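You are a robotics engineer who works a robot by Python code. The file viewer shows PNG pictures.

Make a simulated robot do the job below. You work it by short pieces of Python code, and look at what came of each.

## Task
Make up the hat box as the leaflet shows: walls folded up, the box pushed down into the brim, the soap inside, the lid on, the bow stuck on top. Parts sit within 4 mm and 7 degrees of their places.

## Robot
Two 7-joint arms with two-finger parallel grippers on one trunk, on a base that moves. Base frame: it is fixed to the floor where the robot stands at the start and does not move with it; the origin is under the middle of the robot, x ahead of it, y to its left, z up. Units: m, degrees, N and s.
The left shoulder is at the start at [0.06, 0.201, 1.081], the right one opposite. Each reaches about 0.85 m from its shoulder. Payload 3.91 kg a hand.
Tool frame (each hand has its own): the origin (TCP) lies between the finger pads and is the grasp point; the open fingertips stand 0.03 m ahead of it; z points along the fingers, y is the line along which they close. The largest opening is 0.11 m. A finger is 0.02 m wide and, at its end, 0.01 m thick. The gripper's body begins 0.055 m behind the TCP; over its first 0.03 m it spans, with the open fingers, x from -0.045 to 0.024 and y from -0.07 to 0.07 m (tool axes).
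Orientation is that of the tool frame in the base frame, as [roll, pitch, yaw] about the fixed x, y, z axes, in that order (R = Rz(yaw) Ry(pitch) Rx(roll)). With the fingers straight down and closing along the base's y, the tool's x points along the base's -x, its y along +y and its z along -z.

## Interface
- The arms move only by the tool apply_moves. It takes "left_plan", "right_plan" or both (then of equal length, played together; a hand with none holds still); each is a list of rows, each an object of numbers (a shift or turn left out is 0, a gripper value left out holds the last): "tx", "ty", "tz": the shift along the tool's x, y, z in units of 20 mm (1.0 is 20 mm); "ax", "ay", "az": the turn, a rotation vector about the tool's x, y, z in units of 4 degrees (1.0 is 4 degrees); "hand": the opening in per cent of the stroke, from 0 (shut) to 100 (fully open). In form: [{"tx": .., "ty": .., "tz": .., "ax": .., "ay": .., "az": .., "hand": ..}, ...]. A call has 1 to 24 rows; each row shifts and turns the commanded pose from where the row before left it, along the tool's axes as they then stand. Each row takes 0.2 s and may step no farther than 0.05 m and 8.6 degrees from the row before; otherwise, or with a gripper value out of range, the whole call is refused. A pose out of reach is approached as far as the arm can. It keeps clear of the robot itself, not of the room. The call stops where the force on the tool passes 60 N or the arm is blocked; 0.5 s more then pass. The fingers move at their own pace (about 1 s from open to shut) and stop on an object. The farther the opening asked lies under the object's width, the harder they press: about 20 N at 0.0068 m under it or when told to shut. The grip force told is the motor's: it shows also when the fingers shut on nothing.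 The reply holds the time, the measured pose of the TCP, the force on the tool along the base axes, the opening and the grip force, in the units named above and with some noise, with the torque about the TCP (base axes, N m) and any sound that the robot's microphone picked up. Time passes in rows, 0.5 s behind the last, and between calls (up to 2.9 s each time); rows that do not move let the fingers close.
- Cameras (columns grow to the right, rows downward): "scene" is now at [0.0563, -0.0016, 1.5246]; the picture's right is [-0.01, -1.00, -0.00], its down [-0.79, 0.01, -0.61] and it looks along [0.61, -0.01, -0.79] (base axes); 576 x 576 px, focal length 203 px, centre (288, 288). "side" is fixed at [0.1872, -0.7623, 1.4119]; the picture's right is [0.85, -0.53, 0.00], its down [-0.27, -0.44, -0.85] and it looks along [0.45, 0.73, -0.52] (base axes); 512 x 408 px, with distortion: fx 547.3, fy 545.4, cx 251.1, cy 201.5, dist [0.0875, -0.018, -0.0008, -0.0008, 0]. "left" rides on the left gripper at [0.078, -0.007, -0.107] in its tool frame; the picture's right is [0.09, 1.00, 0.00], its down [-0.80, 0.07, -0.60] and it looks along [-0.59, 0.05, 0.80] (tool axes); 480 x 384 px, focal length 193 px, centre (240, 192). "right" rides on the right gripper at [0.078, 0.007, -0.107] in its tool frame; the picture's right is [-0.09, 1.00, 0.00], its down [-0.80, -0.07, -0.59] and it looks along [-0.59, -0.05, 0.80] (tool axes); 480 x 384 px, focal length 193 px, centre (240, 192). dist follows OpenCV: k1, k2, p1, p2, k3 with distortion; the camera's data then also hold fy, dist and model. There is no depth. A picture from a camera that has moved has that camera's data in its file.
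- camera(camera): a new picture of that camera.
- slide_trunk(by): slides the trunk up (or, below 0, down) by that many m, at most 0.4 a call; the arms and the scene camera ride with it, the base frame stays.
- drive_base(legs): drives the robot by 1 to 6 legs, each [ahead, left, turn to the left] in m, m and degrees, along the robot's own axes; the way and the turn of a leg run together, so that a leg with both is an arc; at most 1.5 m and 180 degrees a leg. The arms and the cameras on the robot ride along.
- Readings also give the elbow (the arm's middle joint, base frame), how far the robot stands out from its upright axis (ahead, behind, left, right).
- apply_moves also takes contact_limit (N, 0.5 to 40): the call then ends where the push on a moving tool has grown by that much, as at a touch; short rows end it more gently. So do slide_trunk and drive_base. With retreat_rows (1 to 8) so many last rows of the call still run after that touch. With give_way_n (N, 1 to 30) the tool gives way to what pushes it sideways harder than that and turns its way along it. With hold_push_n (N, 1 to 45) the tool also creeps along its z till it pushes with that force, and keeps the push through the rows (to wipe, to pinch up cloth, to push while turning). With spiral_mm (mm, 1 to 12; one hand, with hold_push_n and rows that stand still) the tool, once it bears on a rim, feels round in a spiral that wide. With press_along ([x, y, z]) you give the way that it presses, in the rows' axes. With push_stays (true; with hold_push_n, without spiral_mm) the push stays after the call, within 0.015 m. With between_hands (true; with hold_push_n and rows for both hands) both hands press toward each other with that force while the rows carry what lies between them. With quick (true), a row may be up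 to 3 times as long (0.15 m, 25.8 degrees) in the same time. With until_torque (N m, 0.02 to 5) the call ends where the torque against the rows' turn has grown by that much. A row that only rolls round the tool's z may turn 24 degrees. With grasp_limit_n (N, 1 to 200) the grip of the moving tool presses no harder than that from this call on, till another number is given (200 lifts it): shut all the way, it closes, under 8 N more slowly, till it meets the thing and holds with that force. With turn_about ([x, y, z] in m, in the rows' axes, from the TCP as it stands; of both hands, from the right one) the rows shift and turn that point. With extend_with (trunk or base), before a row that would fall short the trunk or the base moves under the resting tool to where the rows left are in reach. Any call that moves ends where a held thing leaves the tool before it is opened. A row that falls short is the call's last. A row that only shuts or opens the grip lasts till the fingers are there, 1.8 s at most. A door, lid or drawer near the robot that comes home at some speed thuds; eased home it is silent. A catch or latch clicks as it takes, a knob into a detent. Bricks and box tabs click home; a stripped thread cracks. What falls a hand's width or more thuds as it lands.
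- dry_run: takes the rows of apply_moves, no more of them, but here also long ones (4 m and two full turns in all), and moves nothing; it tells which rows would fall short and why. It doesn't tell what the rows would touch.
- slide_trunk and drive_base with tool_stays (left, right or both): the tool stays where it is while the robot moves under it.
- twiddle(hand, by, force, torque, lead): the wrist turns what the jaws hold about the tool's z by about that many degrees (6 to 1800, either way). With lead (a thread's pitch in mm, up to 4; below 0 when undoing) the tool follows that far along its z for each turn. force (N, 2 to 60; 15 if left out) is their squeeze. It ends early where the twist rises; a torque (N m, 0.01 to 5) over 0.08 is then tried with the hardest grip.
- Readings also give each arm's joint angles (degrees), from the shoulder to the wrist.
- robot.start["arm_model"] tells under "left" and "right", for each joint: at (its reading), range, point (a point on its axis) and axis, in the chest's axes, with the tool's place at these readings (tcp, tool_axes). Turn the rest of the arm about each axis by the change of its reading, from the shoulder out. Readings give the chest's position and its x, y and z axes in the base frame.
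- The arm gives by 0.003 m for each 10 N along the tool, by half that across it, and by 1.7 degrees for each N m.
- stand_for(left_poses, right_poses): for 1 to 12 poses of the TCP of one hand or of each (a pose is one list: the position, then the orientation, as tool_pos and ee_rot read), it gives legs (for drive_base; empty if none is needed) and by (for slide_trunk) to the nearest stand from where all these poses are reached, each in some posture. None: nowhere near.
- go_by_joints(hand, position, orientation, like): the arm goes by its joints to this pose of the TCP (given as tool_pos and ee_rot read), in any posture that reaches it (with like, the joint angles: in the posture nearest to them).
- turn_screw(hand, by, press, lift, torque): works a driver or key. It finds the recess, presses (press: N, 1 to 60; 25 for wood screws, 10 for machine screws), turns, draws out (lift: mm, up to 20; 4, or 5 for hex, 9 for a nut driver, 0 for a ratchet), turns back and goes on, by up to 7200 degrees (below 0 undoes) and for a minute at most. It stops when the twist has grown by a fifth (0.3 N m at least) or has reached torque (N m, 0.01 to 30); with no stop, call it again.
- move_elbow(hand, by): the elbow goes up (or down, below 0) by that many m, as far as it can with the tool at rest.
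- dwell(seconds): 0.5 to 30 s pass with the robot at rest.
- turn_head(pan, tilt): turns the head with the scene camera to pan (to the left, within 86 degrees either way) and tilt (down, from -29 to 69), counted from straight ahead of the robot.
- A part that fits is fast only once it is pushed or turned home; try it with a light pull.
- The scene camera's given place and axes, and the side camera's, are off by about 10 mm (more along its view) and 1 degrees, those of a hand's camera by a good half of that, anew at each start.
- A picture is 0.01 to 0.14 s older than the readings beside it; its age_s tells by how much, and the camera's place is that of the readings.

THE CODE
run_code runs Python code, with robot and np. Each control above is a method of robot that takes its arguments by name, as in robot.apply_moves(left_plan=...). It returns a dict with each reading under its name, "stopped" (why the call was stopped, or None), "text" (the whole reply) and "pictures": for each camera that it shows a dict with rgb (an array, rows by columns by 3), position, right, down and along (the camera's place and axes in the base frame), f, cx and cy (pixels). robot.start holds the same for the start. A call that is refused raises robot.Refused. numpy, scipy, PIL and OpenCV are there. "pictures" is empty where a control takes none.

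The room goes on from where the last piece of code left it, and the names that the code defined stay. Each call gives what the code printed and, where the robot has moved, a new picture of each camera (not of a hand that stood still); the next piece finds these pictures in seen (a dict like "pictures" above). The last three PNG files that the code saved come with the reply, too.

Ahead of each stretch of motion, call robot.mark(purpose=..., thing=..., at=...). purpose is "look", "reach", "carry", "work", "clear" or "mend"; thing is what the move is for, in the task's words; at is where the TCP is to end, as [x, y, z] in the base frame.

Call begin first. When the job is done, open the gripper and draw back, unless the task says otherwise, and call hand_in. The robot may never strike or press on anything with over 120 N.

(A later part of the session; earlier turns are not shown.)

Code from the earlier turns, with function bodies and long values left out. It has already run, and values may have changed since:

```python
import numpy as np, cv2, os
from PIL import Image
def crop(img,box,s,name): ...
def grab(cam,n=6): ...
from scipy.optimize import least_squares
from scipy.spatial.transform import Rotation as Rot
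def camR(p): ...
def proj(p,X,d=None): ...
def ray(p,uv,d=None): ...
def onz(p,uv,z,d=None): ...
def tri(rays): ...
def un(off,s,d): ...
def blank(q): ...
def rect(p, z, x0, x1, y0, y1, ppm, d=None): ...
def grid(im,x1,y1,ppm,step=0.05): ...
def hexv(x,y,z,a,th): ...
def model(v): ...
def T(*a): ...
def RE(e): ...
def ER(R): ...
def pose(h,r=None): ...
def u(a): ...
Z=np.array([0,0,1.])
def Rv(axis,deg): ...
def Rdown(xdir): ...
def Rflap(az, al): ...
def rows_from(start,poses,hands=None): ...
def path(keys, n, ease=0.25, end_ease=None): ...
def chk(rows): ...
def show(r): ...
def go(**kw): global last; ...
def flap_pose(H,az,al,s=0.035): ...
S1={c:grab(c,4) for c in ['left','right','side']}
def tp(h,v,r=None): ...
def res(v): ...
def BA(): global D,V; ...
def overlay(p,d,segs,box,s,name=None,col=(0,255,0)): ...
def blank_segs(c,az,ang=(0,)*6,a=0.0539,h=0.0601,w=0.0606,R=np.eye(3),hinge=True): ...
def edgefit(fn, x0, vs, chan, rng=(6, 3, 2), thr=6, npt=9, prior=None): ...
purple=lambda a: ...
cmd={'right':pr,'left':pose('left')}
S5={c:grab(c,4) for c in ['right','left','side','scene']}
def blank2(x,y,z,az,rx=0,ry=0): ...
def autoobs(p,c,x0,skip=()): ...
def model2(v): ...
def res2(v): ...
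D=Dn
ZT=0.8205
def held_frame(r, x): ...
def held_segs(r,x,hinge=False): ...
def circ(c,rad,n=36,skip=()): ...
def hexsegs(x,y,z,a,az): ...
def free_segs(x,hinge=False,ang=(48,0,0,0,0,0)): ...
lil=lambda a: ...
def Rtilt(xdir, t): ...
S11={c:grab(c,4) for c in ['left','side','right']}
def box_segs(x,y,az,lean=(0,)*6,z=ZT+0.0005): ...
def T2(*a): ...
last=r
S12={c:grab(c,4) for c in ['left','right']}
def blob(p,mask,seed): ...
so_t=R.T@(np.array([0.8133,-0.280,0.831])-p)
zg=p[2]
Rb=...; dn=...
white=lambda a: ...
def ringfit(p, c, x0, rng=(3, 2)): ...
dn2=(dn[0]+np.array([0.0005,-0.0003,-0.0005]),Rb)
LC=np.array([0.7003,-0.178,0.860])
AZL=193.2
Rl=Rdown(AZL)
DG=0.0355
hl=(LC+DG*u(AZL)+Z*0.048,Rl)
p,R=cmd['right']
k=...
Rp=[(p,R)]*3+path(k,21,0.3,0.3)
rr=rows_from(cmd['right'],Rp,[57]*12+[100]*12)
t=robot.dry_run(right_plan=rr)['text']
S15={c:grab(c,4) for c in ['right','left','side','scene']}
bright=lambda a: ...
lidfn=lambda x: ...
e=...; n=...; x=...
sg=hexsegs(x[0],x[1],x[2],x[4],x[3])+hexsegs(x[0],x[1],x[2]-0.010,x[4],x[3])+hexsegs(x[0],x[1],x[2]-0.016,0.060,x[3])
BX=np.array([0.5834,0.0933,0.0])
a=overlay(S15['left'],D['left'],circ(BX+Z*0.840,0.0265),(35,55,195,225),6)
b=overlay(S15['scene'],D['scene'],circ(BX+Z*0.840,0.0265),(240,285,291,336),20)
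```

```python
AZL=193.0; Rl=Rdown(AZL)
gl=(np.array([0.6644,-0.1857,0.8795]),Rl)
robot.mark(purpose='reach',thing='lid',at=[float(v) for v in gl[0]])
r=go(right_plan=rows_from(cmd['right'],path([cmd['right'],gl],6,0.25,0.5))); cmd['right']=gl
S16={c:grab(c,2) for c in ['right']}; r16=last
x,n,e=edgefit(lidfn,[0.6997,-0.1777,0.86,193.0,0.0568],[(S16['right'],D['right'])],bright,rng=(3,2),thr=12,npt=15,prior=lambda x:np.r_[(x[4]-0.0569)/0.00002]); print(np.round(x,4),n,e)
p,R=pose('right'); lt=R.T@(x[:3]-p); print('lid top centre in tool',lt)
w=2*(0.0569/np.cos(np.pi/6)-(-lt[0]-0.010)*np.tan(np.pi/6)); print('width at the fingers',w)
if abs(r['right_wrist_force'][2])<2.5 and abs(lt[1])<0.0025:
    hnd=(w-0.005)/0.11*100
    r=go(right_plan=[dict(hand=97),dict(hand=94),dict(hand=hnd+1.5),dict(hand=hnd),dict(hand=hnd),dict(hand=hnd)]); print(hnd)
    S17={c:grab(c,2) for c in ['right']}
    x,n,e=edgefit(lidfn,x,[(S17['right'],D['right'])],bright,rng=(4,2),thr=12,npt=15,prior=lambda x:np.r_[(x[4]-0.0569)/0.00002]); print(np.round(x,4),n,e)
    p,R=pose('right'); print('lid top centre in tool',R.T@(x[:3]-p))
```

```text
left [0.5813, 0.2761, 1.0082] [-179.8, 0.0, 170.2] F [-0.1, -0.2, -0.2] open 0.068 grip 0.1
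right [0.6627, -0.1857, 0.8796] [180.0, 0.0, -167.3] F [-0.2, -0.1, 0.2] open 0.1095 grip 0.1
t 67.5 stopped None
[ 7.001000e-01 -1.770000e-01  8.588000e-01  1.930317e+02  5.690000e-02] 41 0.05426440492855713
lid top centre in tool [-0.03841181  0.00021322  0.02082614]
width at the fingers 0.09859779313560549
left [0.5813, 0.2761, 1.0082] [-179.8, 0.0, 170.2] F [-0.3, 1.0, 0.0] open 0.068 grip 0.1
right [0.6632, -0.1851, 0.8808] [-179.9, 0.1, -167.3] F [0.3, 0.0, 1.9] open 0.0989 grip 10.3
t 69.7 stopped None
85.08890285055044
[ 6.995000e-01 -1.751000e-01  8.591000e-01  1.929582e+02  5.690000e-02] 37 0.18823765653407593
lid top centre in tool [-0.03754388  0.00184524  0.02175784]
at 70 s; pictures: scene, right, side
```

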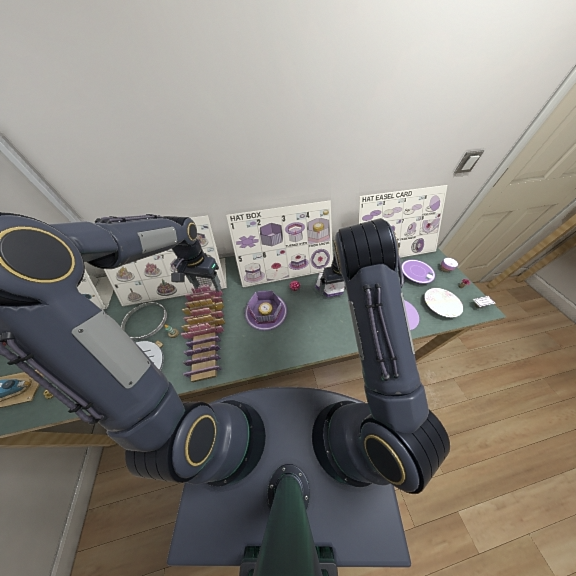

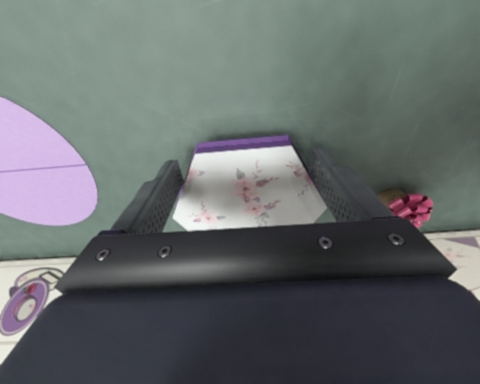

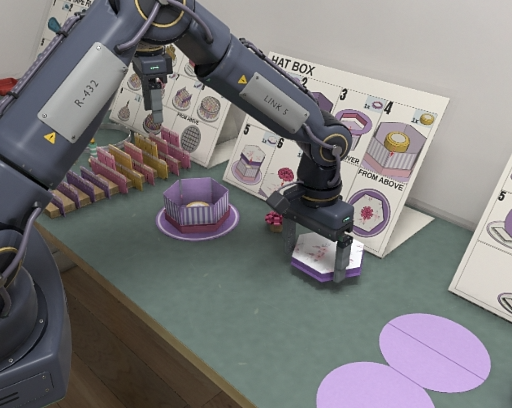

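```python
up=(gl[0]+np.array([-0.002,0.002,0.03]),Rl)
robot.mark(purpose='carry',thing='lid',at=[0.546,0.0895,0.902])
r=go(right_plan=rows_from(cmd['right'],path([cmd['right'],up],6,0.5,0.3))); cmd['right']=up
S18={c:grab(c,3) for c in ['right','side']}; r18=last
a=crop(S17['right']['rgb'],(150,120,345,235),6,'a.png'); b=crop(S18['right']['rgb'],(150,120,345,235),6,'a.png'); Image.fromarray(np.vstack([a,b])).save('a.png')
crop(S18['side']['rgb'],(270,195,385,295),10,'b.png');
```

```text
left [0.5799, 0.2741, 1.0067] [-179.8, 0.0, 170.2] F [-0.3, -0.4, -0.3] open 0.068 grip 0.1
right [0.6616, -0.184, 0.8955] [-179.9, -0.1, -167.3] F [-0.2, 0.0, -0.3] open 0.1073 grip 0.1
t 71.1 stopped stopped in row 5 (right hand): the held thing left the tool; the commanded pose is now the measured one
at 71 s; pictures: scene, right, side, a.png, b.png
```

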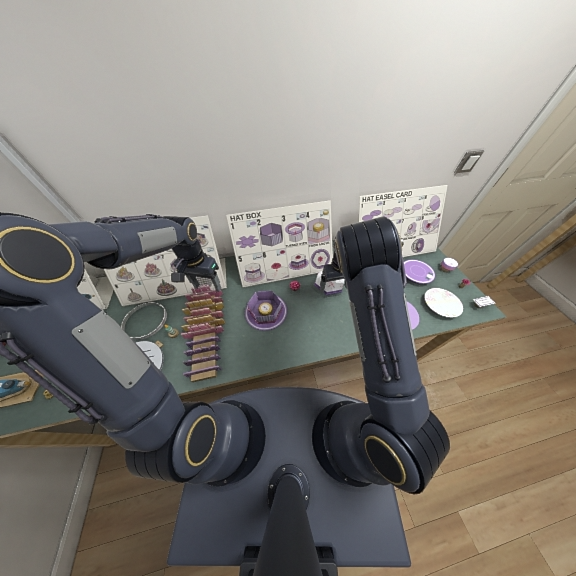

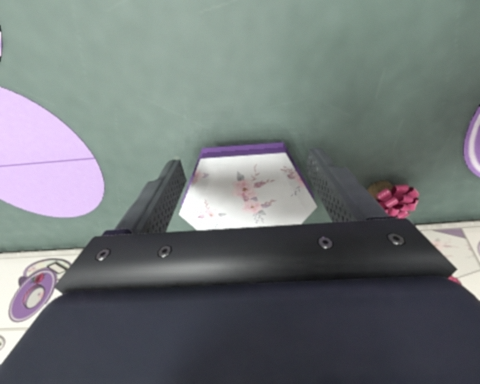

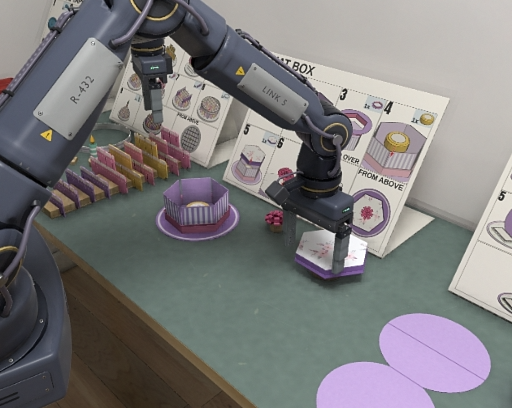

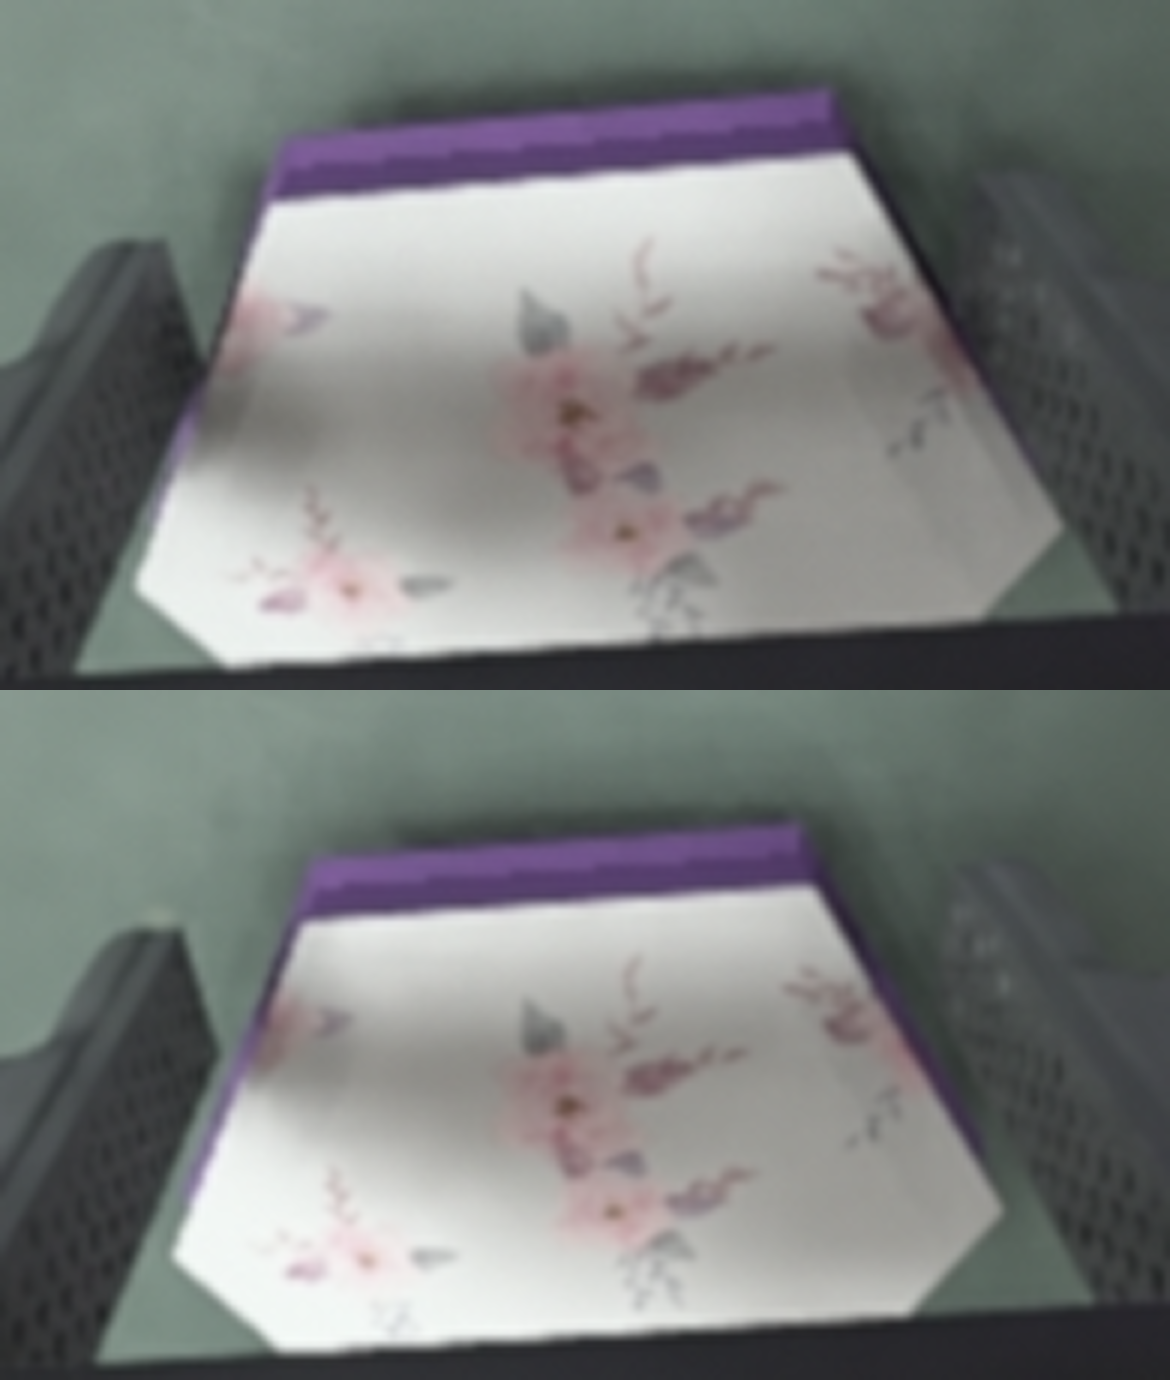

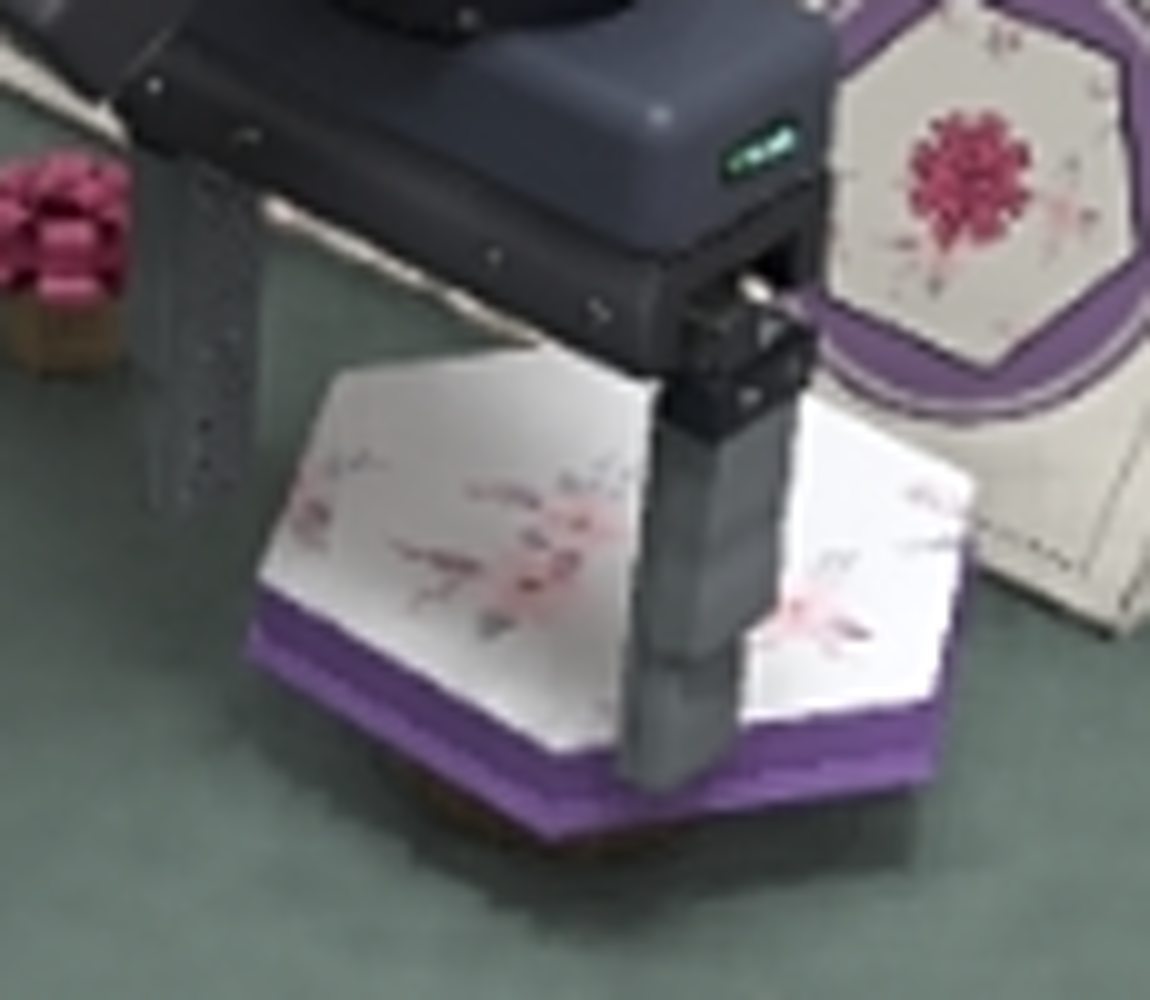

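```python
print(r['text'])
cmd['right']=pose('right')
S19={c:grab(c,3) for c in ['right','side','left','scene']}
def lid6(x,dz=0,a=0.0569):
    Q=Rot.from_euler('xyz',[x[4],x[5],0],degrees=True).as_matrix()
    return [(x[:3]+Q@A,x[:3]+Q@B) for A,B in hexsegs(0,0,dz,a,x[3])]
o_r=un((150,120),6,{0:(815,886-690),1:(301,921-690),2:(171,1257-690),5:(1004,1210-690)})
o_s=un((270,195),10,{0:(259,580),1:(556,752),2:(938,697),3:(976,484),5:(337,375)})
def rs(x):
    Q=Rot.from_euler('xyz',[x[4],x[5],0],degrees=True).as_matrix(); H=[x[:3]+Q@h for h in hexv(0,0,0,0.0569,np.radians(x[3]-30))]
    return np.r_[np.ravel([proj(S18['right'],H[k],D['right'])[0]-v for k,v in o_r.items()]),np.ravel([proj(S18['side'],H[k],D['side'])[0]-v for k,v in o_s.items()])]
s=least_squares(rs,[0.705,-0.177,0.862,193,0,0]); print(np.round(s.x,4),np.round(s.fun,1))
x,n,e=edgefit(lid6,s.x,[(S19[c],D[c]) for c in ('right','side')],bright,rng=(3,2),thr=12,npt=15); print(np.round(x,4),n,e)
sg=lid6(x)+lid6(x,-0.0155,0.0587)
overlay(S19['side'],D['side'],sg,(270,195,385,295),9,'a.png'); crop(S19['left']['rgb'],(0,170,70,270),10,'b.png'); overlay(S19['right'],D['right'],sg,(150,120,345,235),6,'c.png');
```

```text
t: 71.1
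left_tool_pos: [0.5799, 0.2741, 1.0067]
left_ee_rot: [-179.8, 0.0, 170.2]
left_wrist_force: [-0.3, -0.4, -0.3]
left_wrist_torque: [0.01, 0.0, 0.01]
left_opening: 0.068
left_grasp_force: 0.1
left_joint angles: [-2.3, 25.0, -7.3, 95.1, -19.5, 59.9, -4.4]
left_elbow: [0.3089, 0.3012, 1.3694]
right_tool_pos: [0.6616, -0.184, 0.8955]
right_ee_rot: [-179.9, -0.1, -167.3]
right_wrist_force: [-0.2, 0.0, -0.3]
right_wrist_torque: [0.03, 0.0, -0.02]
right_opening: 0.1073
right_grasp_force: 0.1
right_joint angles: [-28.6, 58.6, -44.6, 81.0, 21.4, 52.1, -25.1]
right_elbow: [0.4184, -0.1327, 1.2932]
right joints allow a turn about the tool's z of: [220.0, -190.0]
trunk travel left (down, up): [-0.524, 0.066]
robot x, y, heading: [0.103, -0.0002, 0.1]
stands out: [0.606, 0.287, 0.363, 0.295]
chest position: [0.1081, 0.0001, 1.0792]
chest axes: [[1.0, 0.0011, -0.0024], [-0.0011, 1.0, -0.0004], [0.0024, 0.0004, 1.0]]
head pan, tilt: [-0.5, 52.2]
stopped in row 5 (right hand): the held thing left the tool; the commanded pose is now the measured one
[ 7.106000e-01 -1.737000e-01  8.600000e-01  1.921273e+02 -2.471000e-01
 -2.820000e-02] [-0.5  0.4  0.   0.5 -0.3  0.4 -0.1  0.5 -0.6  0.4 -0.5  0.5 -1.2  0.5
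 -0.7  0.  -0.6  0.5]
[ 7.107000e-01 -1.735000e-01  8.605000e-01  1.919434e+02 -3.973000e-01
 -1.304400e+00] 99 0.31181762372902766
at 71 s; pictures: a.png, b.png, c.png
```

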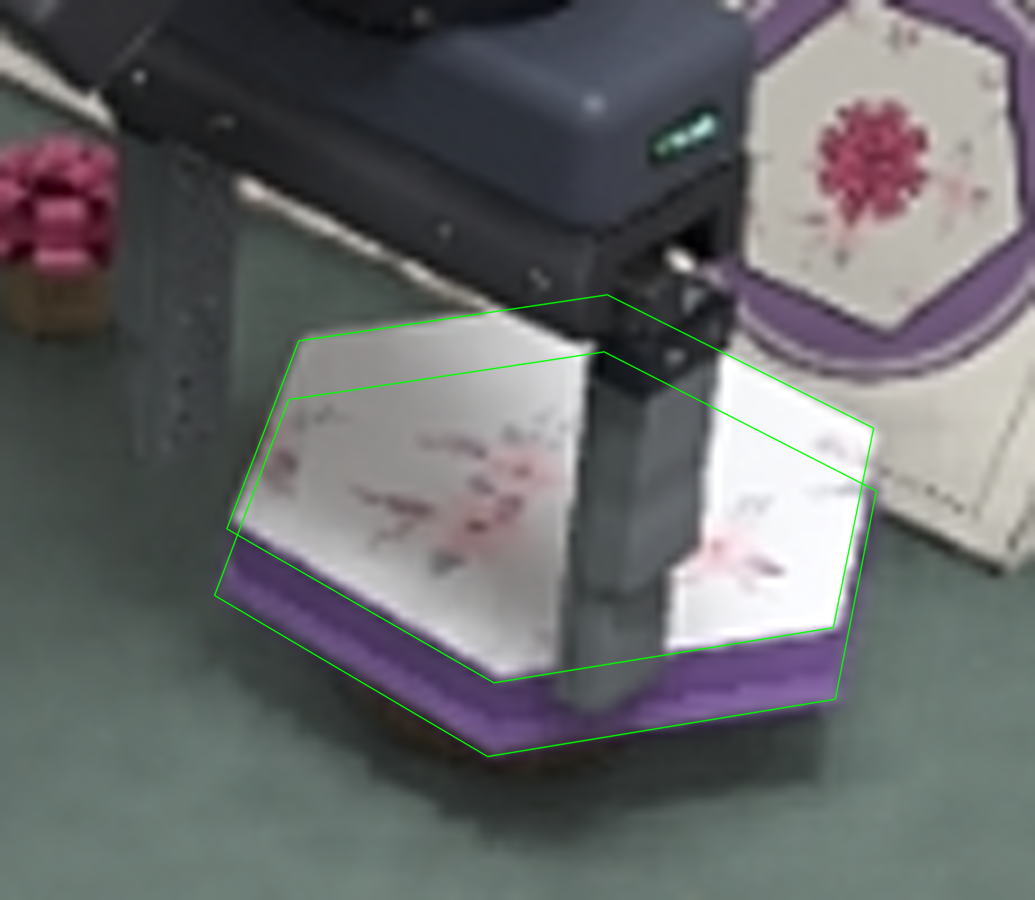

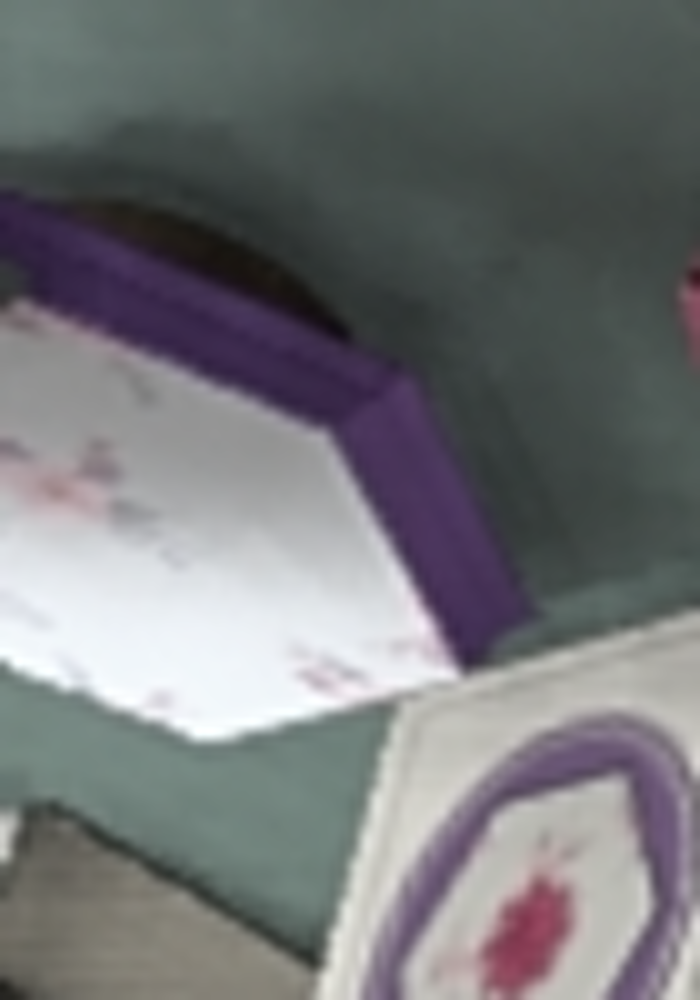

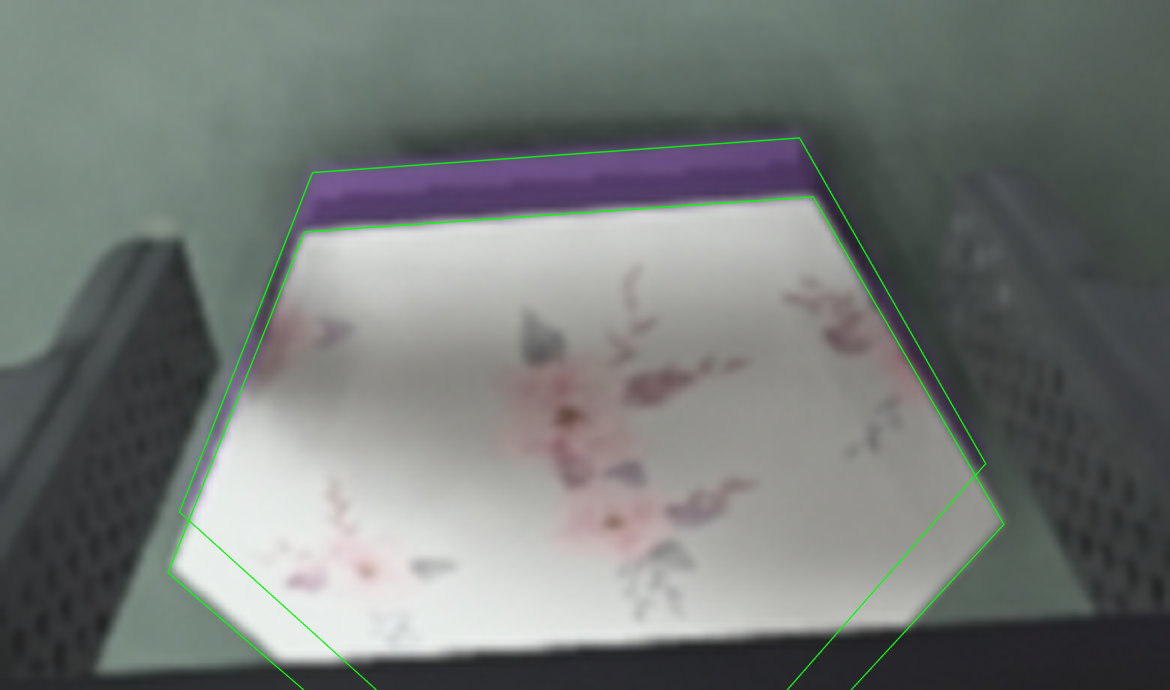

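```python
LC=np.array([0.7107,-0.1733,0.860]); AZL=192.0; Rl=Rdown(AZL)
gl=(LC+0.0355*u(AZL)+Z*0.0228,Rl)
k=[cmd['right'],(gl[0]+np.array([-0.004,-0.001,0.006]),Rl),gl]
robot.mark(purpose='mend',thing='lid',at=[float(v) for v in gl[0]])
r=go(right_plan=rows_from(cmd['right'],path(k,6,0.3,0.5),[100]*6)); cmd['right']=gl; print(gl[0])
S20={c:grab(c,3) for c in ['right']}; r20=last
x,n,e=edgefit(lidfn,[LC[0],LC[1],0.86,192.0,0.0569],[(S20['right'],D['right'])],bright,rng=(3,2),thr=12,npt=15,prior=lambda x:np.r_[(x[4]-0.0569)/0.00002]); print(np.round(x,4),n,e)
p,R=pose('right'); lt=R.T@(x[:3]-p); print('lid top centre in tool',lt)
w=2*(0.0569/np.cos(np.pi/6)-(-lt[0]-0.010)*np.tan(np.pi/6)); print('width at the fingers',w)
overlay(S20['right'],D['right'],lidfn(x),(150,120,345,235),6,'a.png');
```

```text
left [0.5799, 0.2742, 1.0067] [-179.8, 0.0, 170.2] F [0.6, 0.9, -0.5] open 0.068 grip 0.0
right [0.6758, -0.1802, 0.8822] [-179.8, 0.1, -167.7] F [0.3, 0.6, 0.2] open 0.1099 grip 0.1
t 72.8 stopped None
[ 0.67597576 -0.18068087  0.8828    ]
[ 7.127000e-01 -1.735000e-01  8.588000e-01  1.922012e+02  5.690000e-02] 44 0.19518084384277912
lid top centre in tool [-0.03738704 -0.00127234  0.02349741]
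width at the fingers 0.09978109378395059
at 73 s; pictures: scene, right, side, a.png
```

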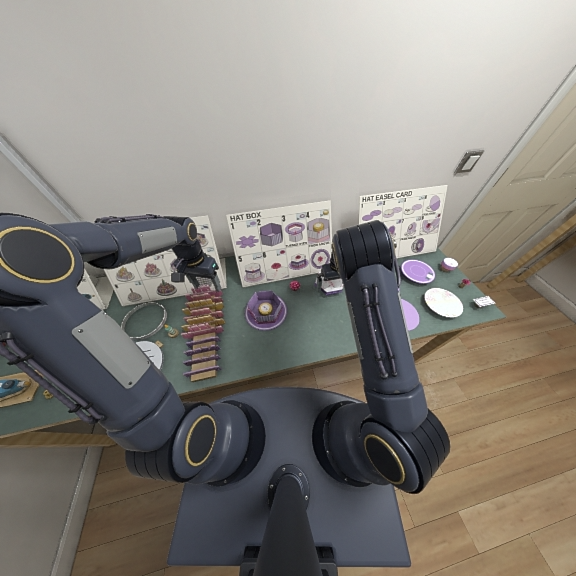

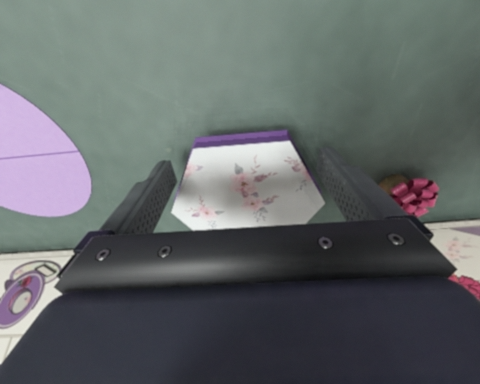

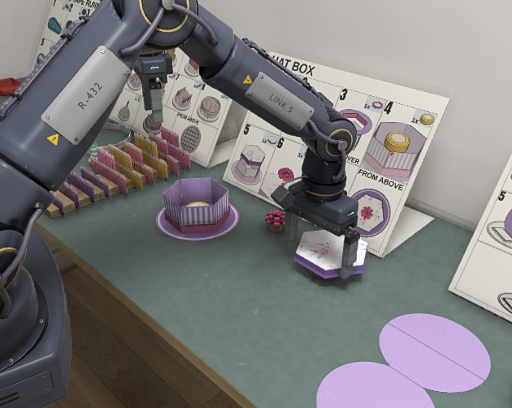

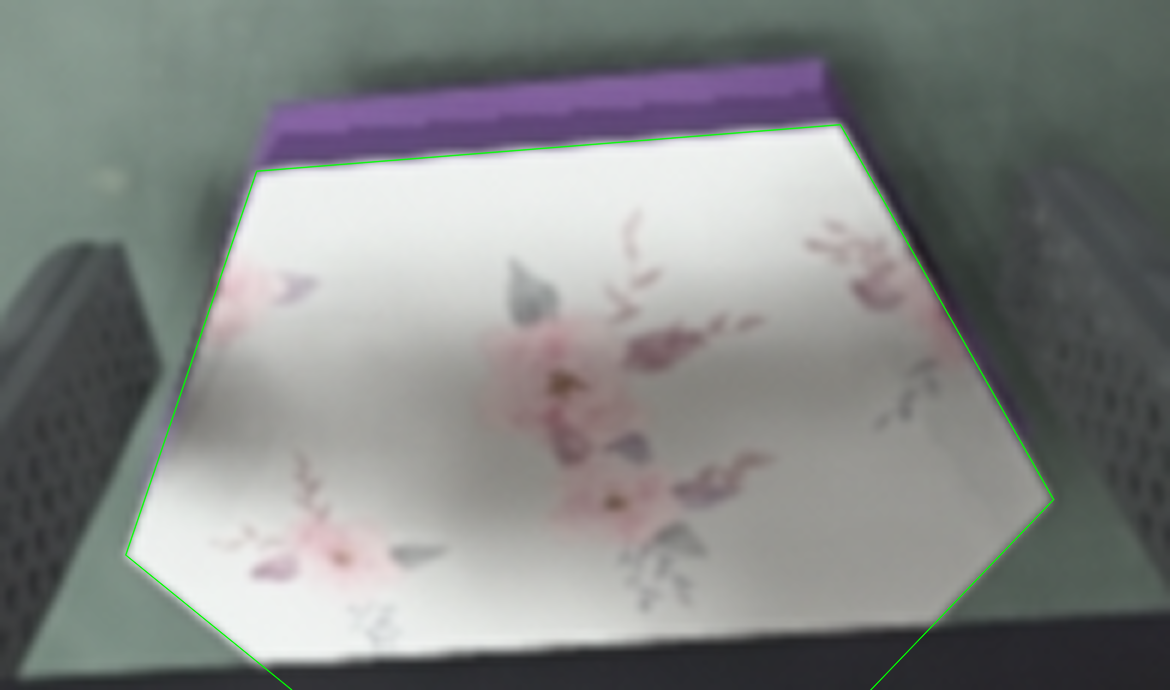

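```python
r=go(right_plan=[dict(hand=80)],grasp_limit_n=12)
def lidheld(nm=None,x0=None):
    P_=grab('right',3); p,R=pose('right')
    x0=np.r_[p+R@lt,ER(R)[2]%360,0,0] if x0 is None else x0
    x,n,e=edgefit(lid6,x0,[(P_,D['right'])],bright,rng=(5,3,2),thr=12,npt=15); t=R.T@(x[:3]-p)
    print('lid',np.round(x,4),n,round(e,2),'in tool',np.round(t,4))
    if nm: overlay(P_,D['right'],lid6(x),(150,120,345,235),6,nm)
    return x,t
x,t=lidheld('a.png')
if r['right_grasp_force']>8 and r['right_opening']>0.094:
    up=(gl[0]+Z*0.012,Rl)
    robot.mark(purpose='carry',thing='lid',at=[0.546,0.0895,0.902])
    r=go(right_plan=rows_from(cmd['right'],path([cmd['right'],up],4,0.5,0.3))); cmd['right']=up
    x,t=lidheld('b.png')
```

```text
left [0.5798, 0.2742, 1.0067] [-179.8, 0.0, 170.2] F [0.1, 0.5, -0.7] open 0.068 grip 0.0
right [0.6774, -0.1813, 0.8832] [179.7, 0.1, -167.6] F [0.2, 0.6, -1.3] open 0.0901 grip 4.9
t 74.1 stopped stopped in row 1 (right hand): the held thing left the tool; the commanded pose is now the measured one
numpy/_core/fromnumeric.py:3860: RuntimeWarning: Mean of empty slice.
  return _methods._mean(a, axis=axis, dtype=dtype,
numpy/_core/_methods.py:144: RuntimeWarning: invalid value encountered in scalar divide
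  ret = ret.dtype.type(ret / rcount)
lid [   0.5523   -0.1967    0.9413  156.8411   76.6496 -137.3801] 0 nan in tool [ 0.1254  0.0121 -0.0583]
at 74 s; pictures: scene, right, side, a.png
```

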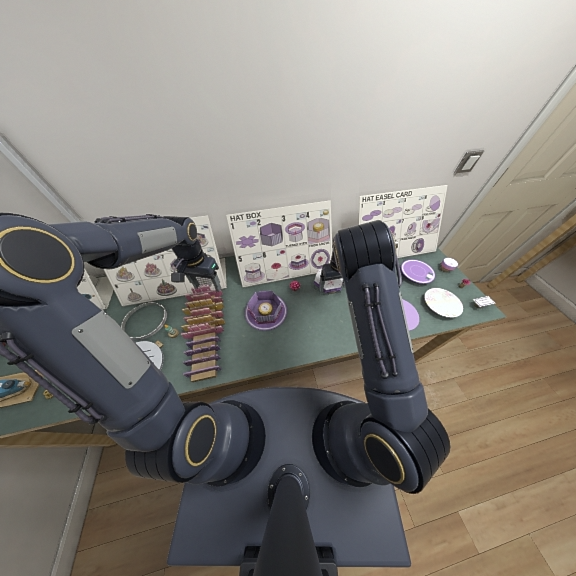

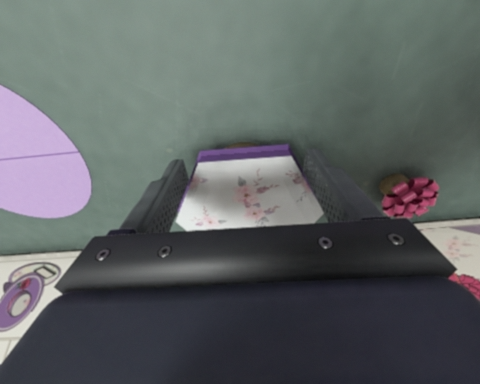

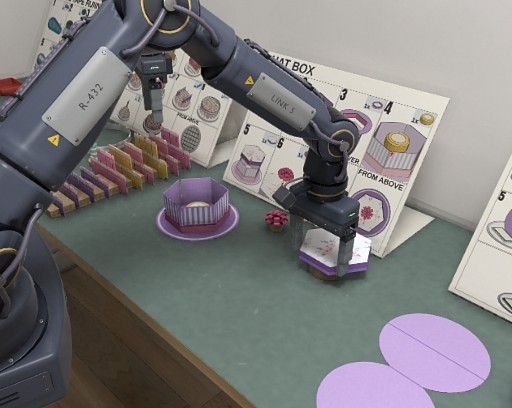

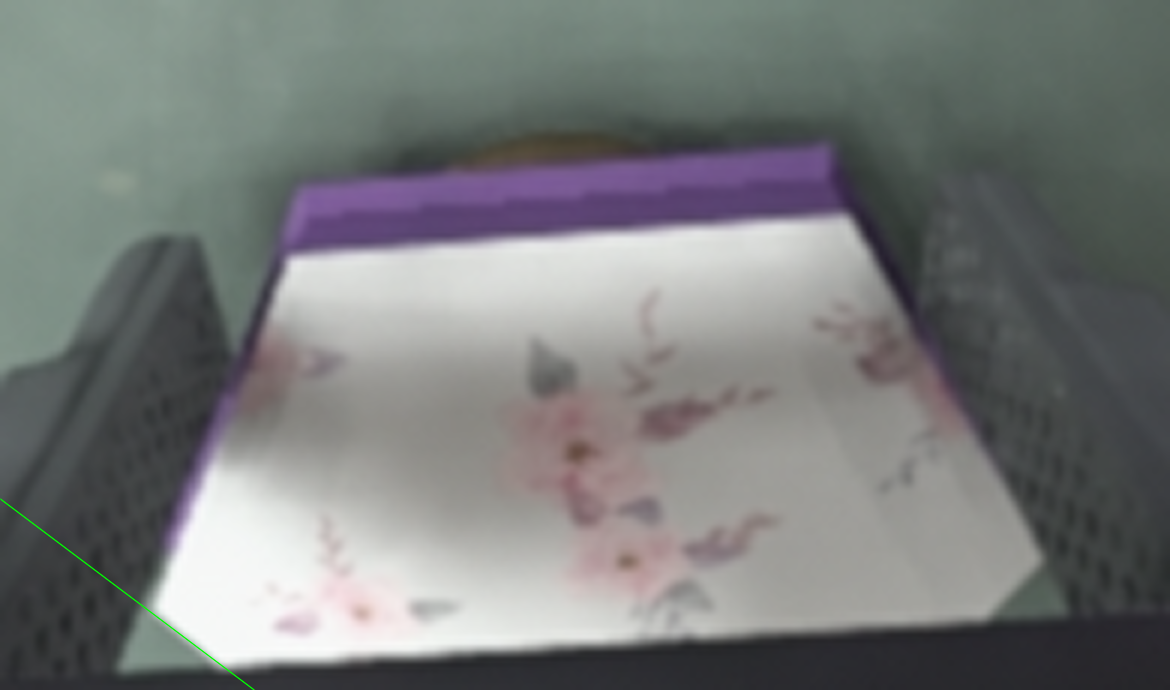

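```python
cmd['right']=pose('right'); print(r['text'])
S21={c:grab(c,3) for c in ['right','side','left','scene']}
a=crop(S21['side']['rgb'],(275,200,390,295),10,'a.png'); crop(S21['left']['rgb'],(0,170,70,270),10,'b.png'); crop(S1['right']['rgb'],(270,70,330,170),10,'c.png')
x,n,e=edgefit(lid6,[0.7225,-0.171,0.861,192,0,0],[(S21[c],D[c]) for c in ('right','side')],bright,rng=(5,3,2),thr=12,npt=15); print(np.round(x,4),n,e)
print('riser near foot',onz(S21['right'],(150+565/6,120+133/6),ZT,D['right']))
```

```text
t: 74.1
left_tool_pos: [0.5798, 0.2742, 1.0067]
left_ee_rot: [-179.8, 0.0, 170.2]
left_wrist_force: [0.1, 0.5, -0.7]
left_mean force: [-0.01, -0.06, -0.02]
left_wrist_torque: [-0.01, -0.03, 0.01]
left_opening: 0.068
left_grasp_force: 0.0
left_joint angles: [-2.3, 25.0, -7.3, 95.1, -19.5, 59.9, -4.4]
left_elbow: [0.3089, 0.3012, 1.3694]
right_tool_pos: [0.6774, -0.1813, 0.8832]
right_ee_rot: [179.7, 0.1, -167.6]
right_wrist_force: [0.2, 0.6, -1.3]
right_mean force: [0.32, -0.01, 0.03]
right_wrist_torque: [-0.02, -0.01, 0.0]
right_opening: 0.0901
right_grasp_force: 4.9
right_joint angles: [-26.5, 61.3, -43.5, 77.2, 22.1, 52.6, -24.3]
right_elbow: [0.4343, -0.1318, 1.2763]
right joints allow a turn about the tool's z of: [220.0, -190.0]
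trunk travel left (down, up): [-0.524, 0.066]
robot x, y, heading: [0.103, -0.0002, 0.1]
stands out: [0.62, 0.287, 0.363, 0.295]
chest position: [0.1081, 0.0001, 1.0792]
chest axes: [[1.0, 0.0011, -0.0024], [-0.0011, 1.0, -0.0004], [0.0024, 0.0005, 1.0]]
head pan, tilt: [-0.5, 52.2]
stopped in row 1 (right hand): the held thing left the tool; the commanded pose is now the measured one
[ 7.225000e-01 -1.717000e-01  8.611000e-01  1.914143e+02 -3.044000e-01
 -3.926000e-01] 96 0.042448549922020185
riser near foot [ 0.67061656 -0.18217195  0.8205    ]
at 74 s; pictures: a.png, b.png, c.png
```

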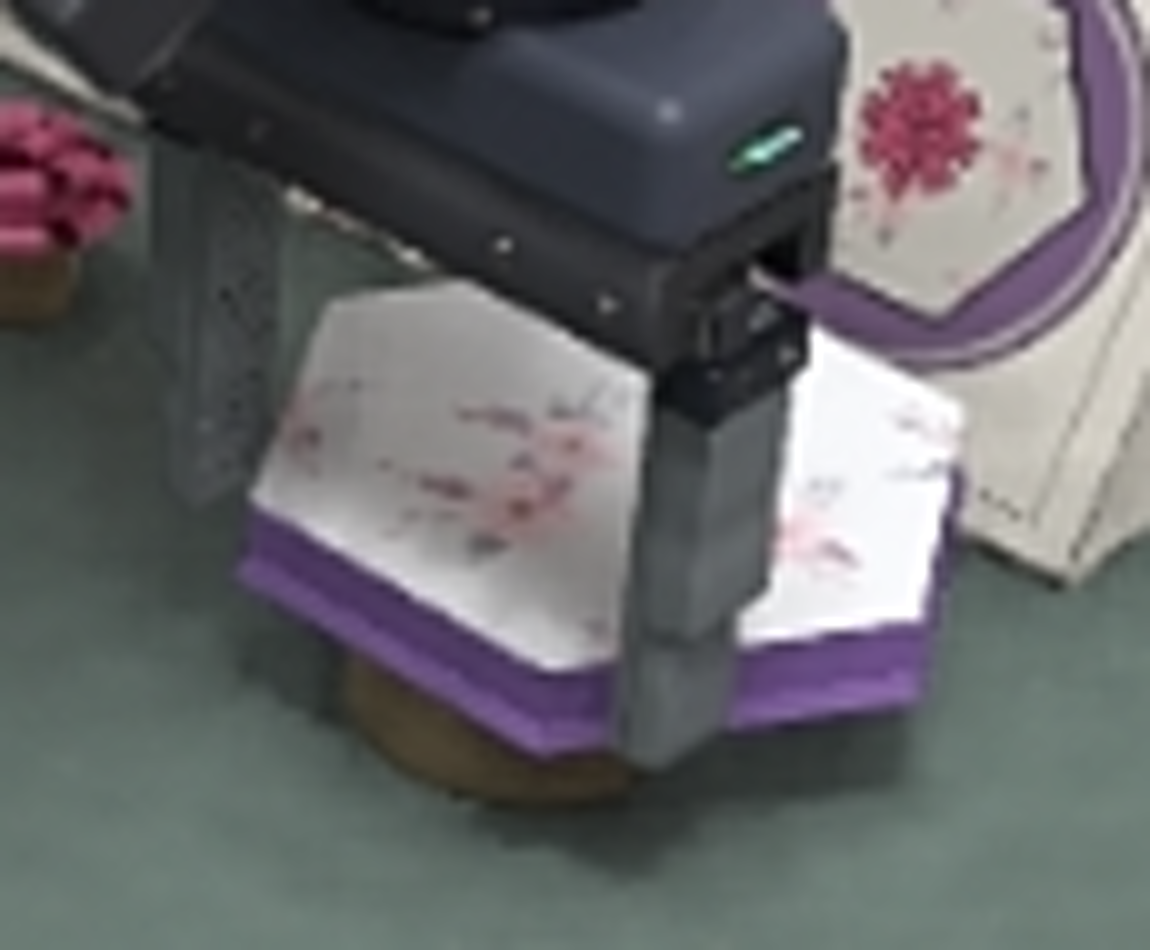

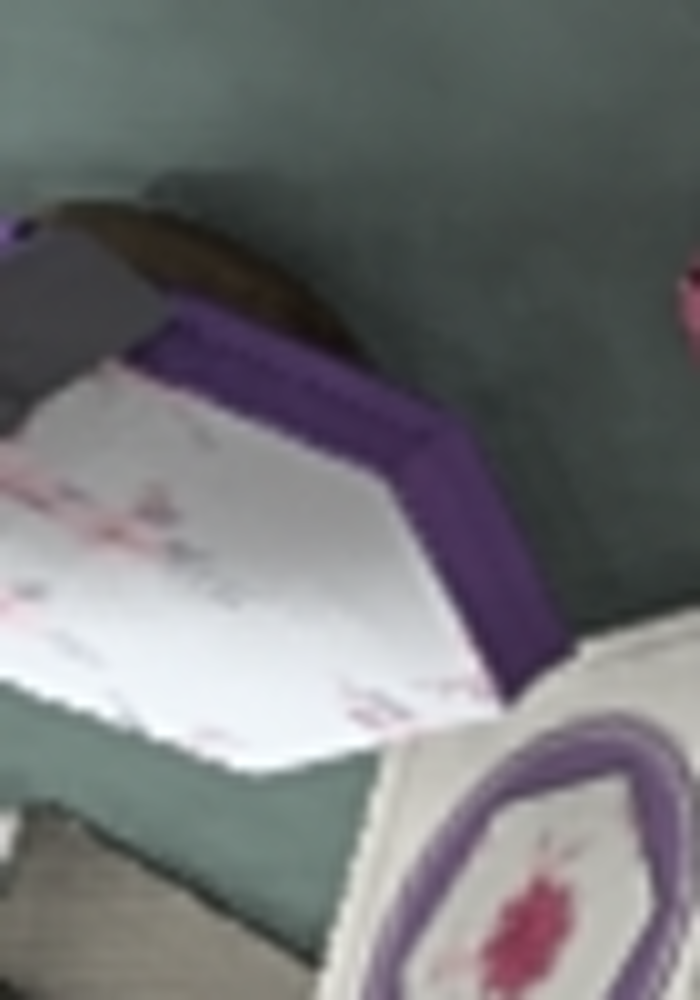

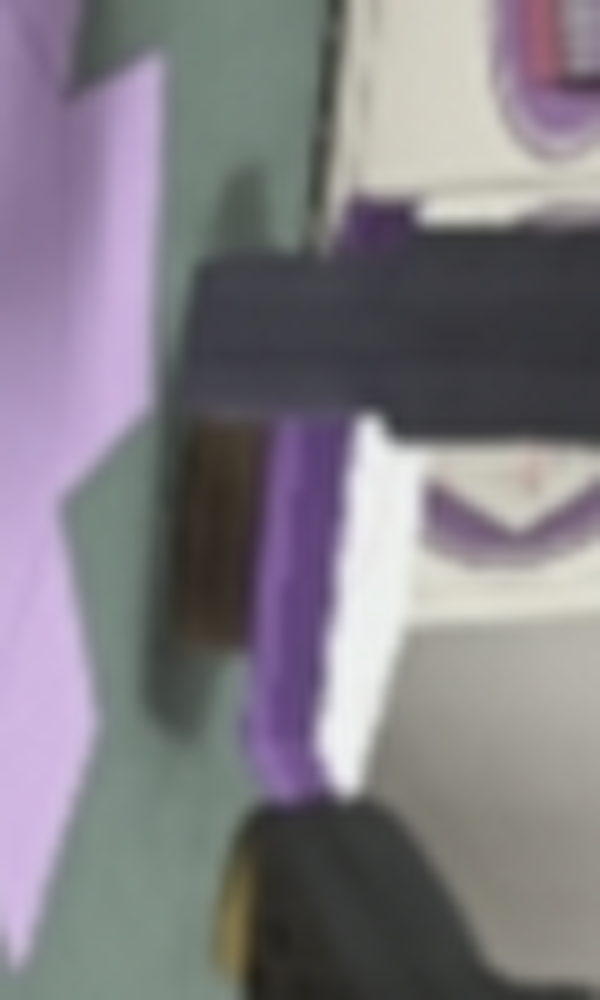

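```python
LC=np.array([0.7225,-0.1717,0.860]); LC2=np.array([0.696,-0.175,0.860])
p,R=cmd['right']; ss=np.cumsum([0.3,0.7,1,1,1,1,0.7,0.3]); ss/=ss[-1]
Rp=[(LC+(LC2-LC)*s_+Rv(Z,22*s_)@(p-LC),Rv(Z,22*s_)@R) for s_ in ss]
# the two-hand poses that follow, tested beforehand
def two(c,az,gap,z):
    return (np.r_[(c+(0.0587+0.010+gap)*u(az))[:2],z],Rdown(az)),(np.r_[(c-(0.0587+0.010+gap)*u(az))[:2],z],Rdown(az+180))
cmd['left']=pose('left')
for azb in (65.8,125.8):
    seq=[two(LC2,93.4,0.012,0.93),two(LC2,93.4,0.004,0.868),two(LC2,93.4,0,0.868),two(LC2,93.4,0,0.93),two((LC2+BX)/2,(93.4+azb)/2,0,0.93),two(BX,azb,0,0.93),two(BX,azb,0,0.888)]
    print(azb,robot.dry_run(left_plan=rows_from(cmd['left'],[cmd['left']]+[q[0] for q in seq]),right_plan=rows_from(cmd['right'],[seq[0][1]]+[q[1] for q in seq]))['text'])
```

```text
65.8 every row is in reach
125.8 every row is in reach
at 74 s; pictures: scene, side
```

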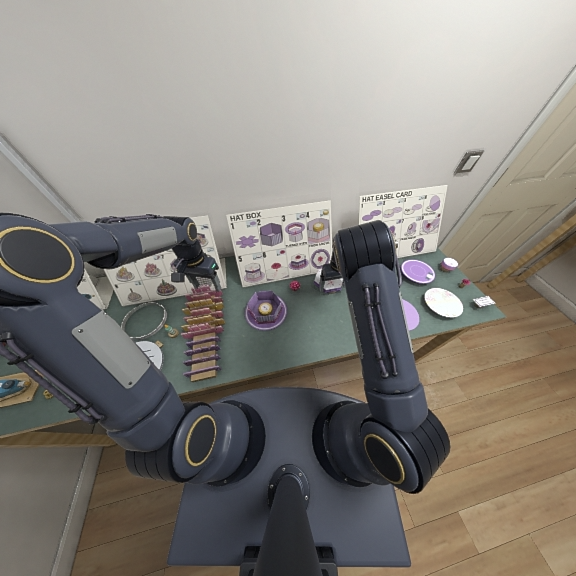

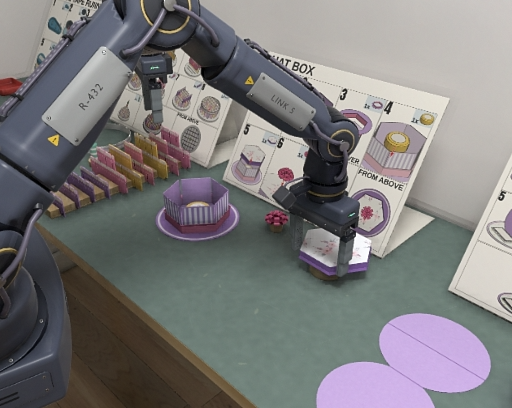

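```python
robot.mark(purpose='mend',thing='lid',at=[float(v) for v in Rp[-1][0]])
r=go(right_plan=rows_from(cmd['right'],Rp)); cmd['right']=Rp[-1] if not r['stopped'] else pose('right')
S22={c:grab(c,3) for c in ['right','side']}
x,n,e=edgefit(lid6,[0.696,-0.175,0.861,213.4,0,0],[(S22[c],D[c]) for c in ('right','side')],bright,rng=(5,3,2),thr=12,npt=15); print(np.round(x,4),n,e)
overlay(S22['side'],D['side'],lid6(x),(270,195,385,295),8,'a.png');
```

```text
left [0.5798, 0.2741, 1.0067] [-179.8, 0.0, 170.2] F [-0.3, 0.7, 0.4] open 0.068 grip 0.0
right [0.6576, -0.2015, 0.8819] [179.9, -0.1, -145.8] F [-0.4, -0.2, 0.2] open 0.0879 grip 0.0
t 76.5 stopped stopped in row 8 (right hand): the held thing left the tool; the commanded pose is now the measured one
[ 6.976000e-01 -1.737000e-01  8.613000e-01  2.132604e+02  1.115000e-01
 -3.867000e-01] 76 0.16332479836203484
at 77 s; pictures: scene, right, side, a.png
```

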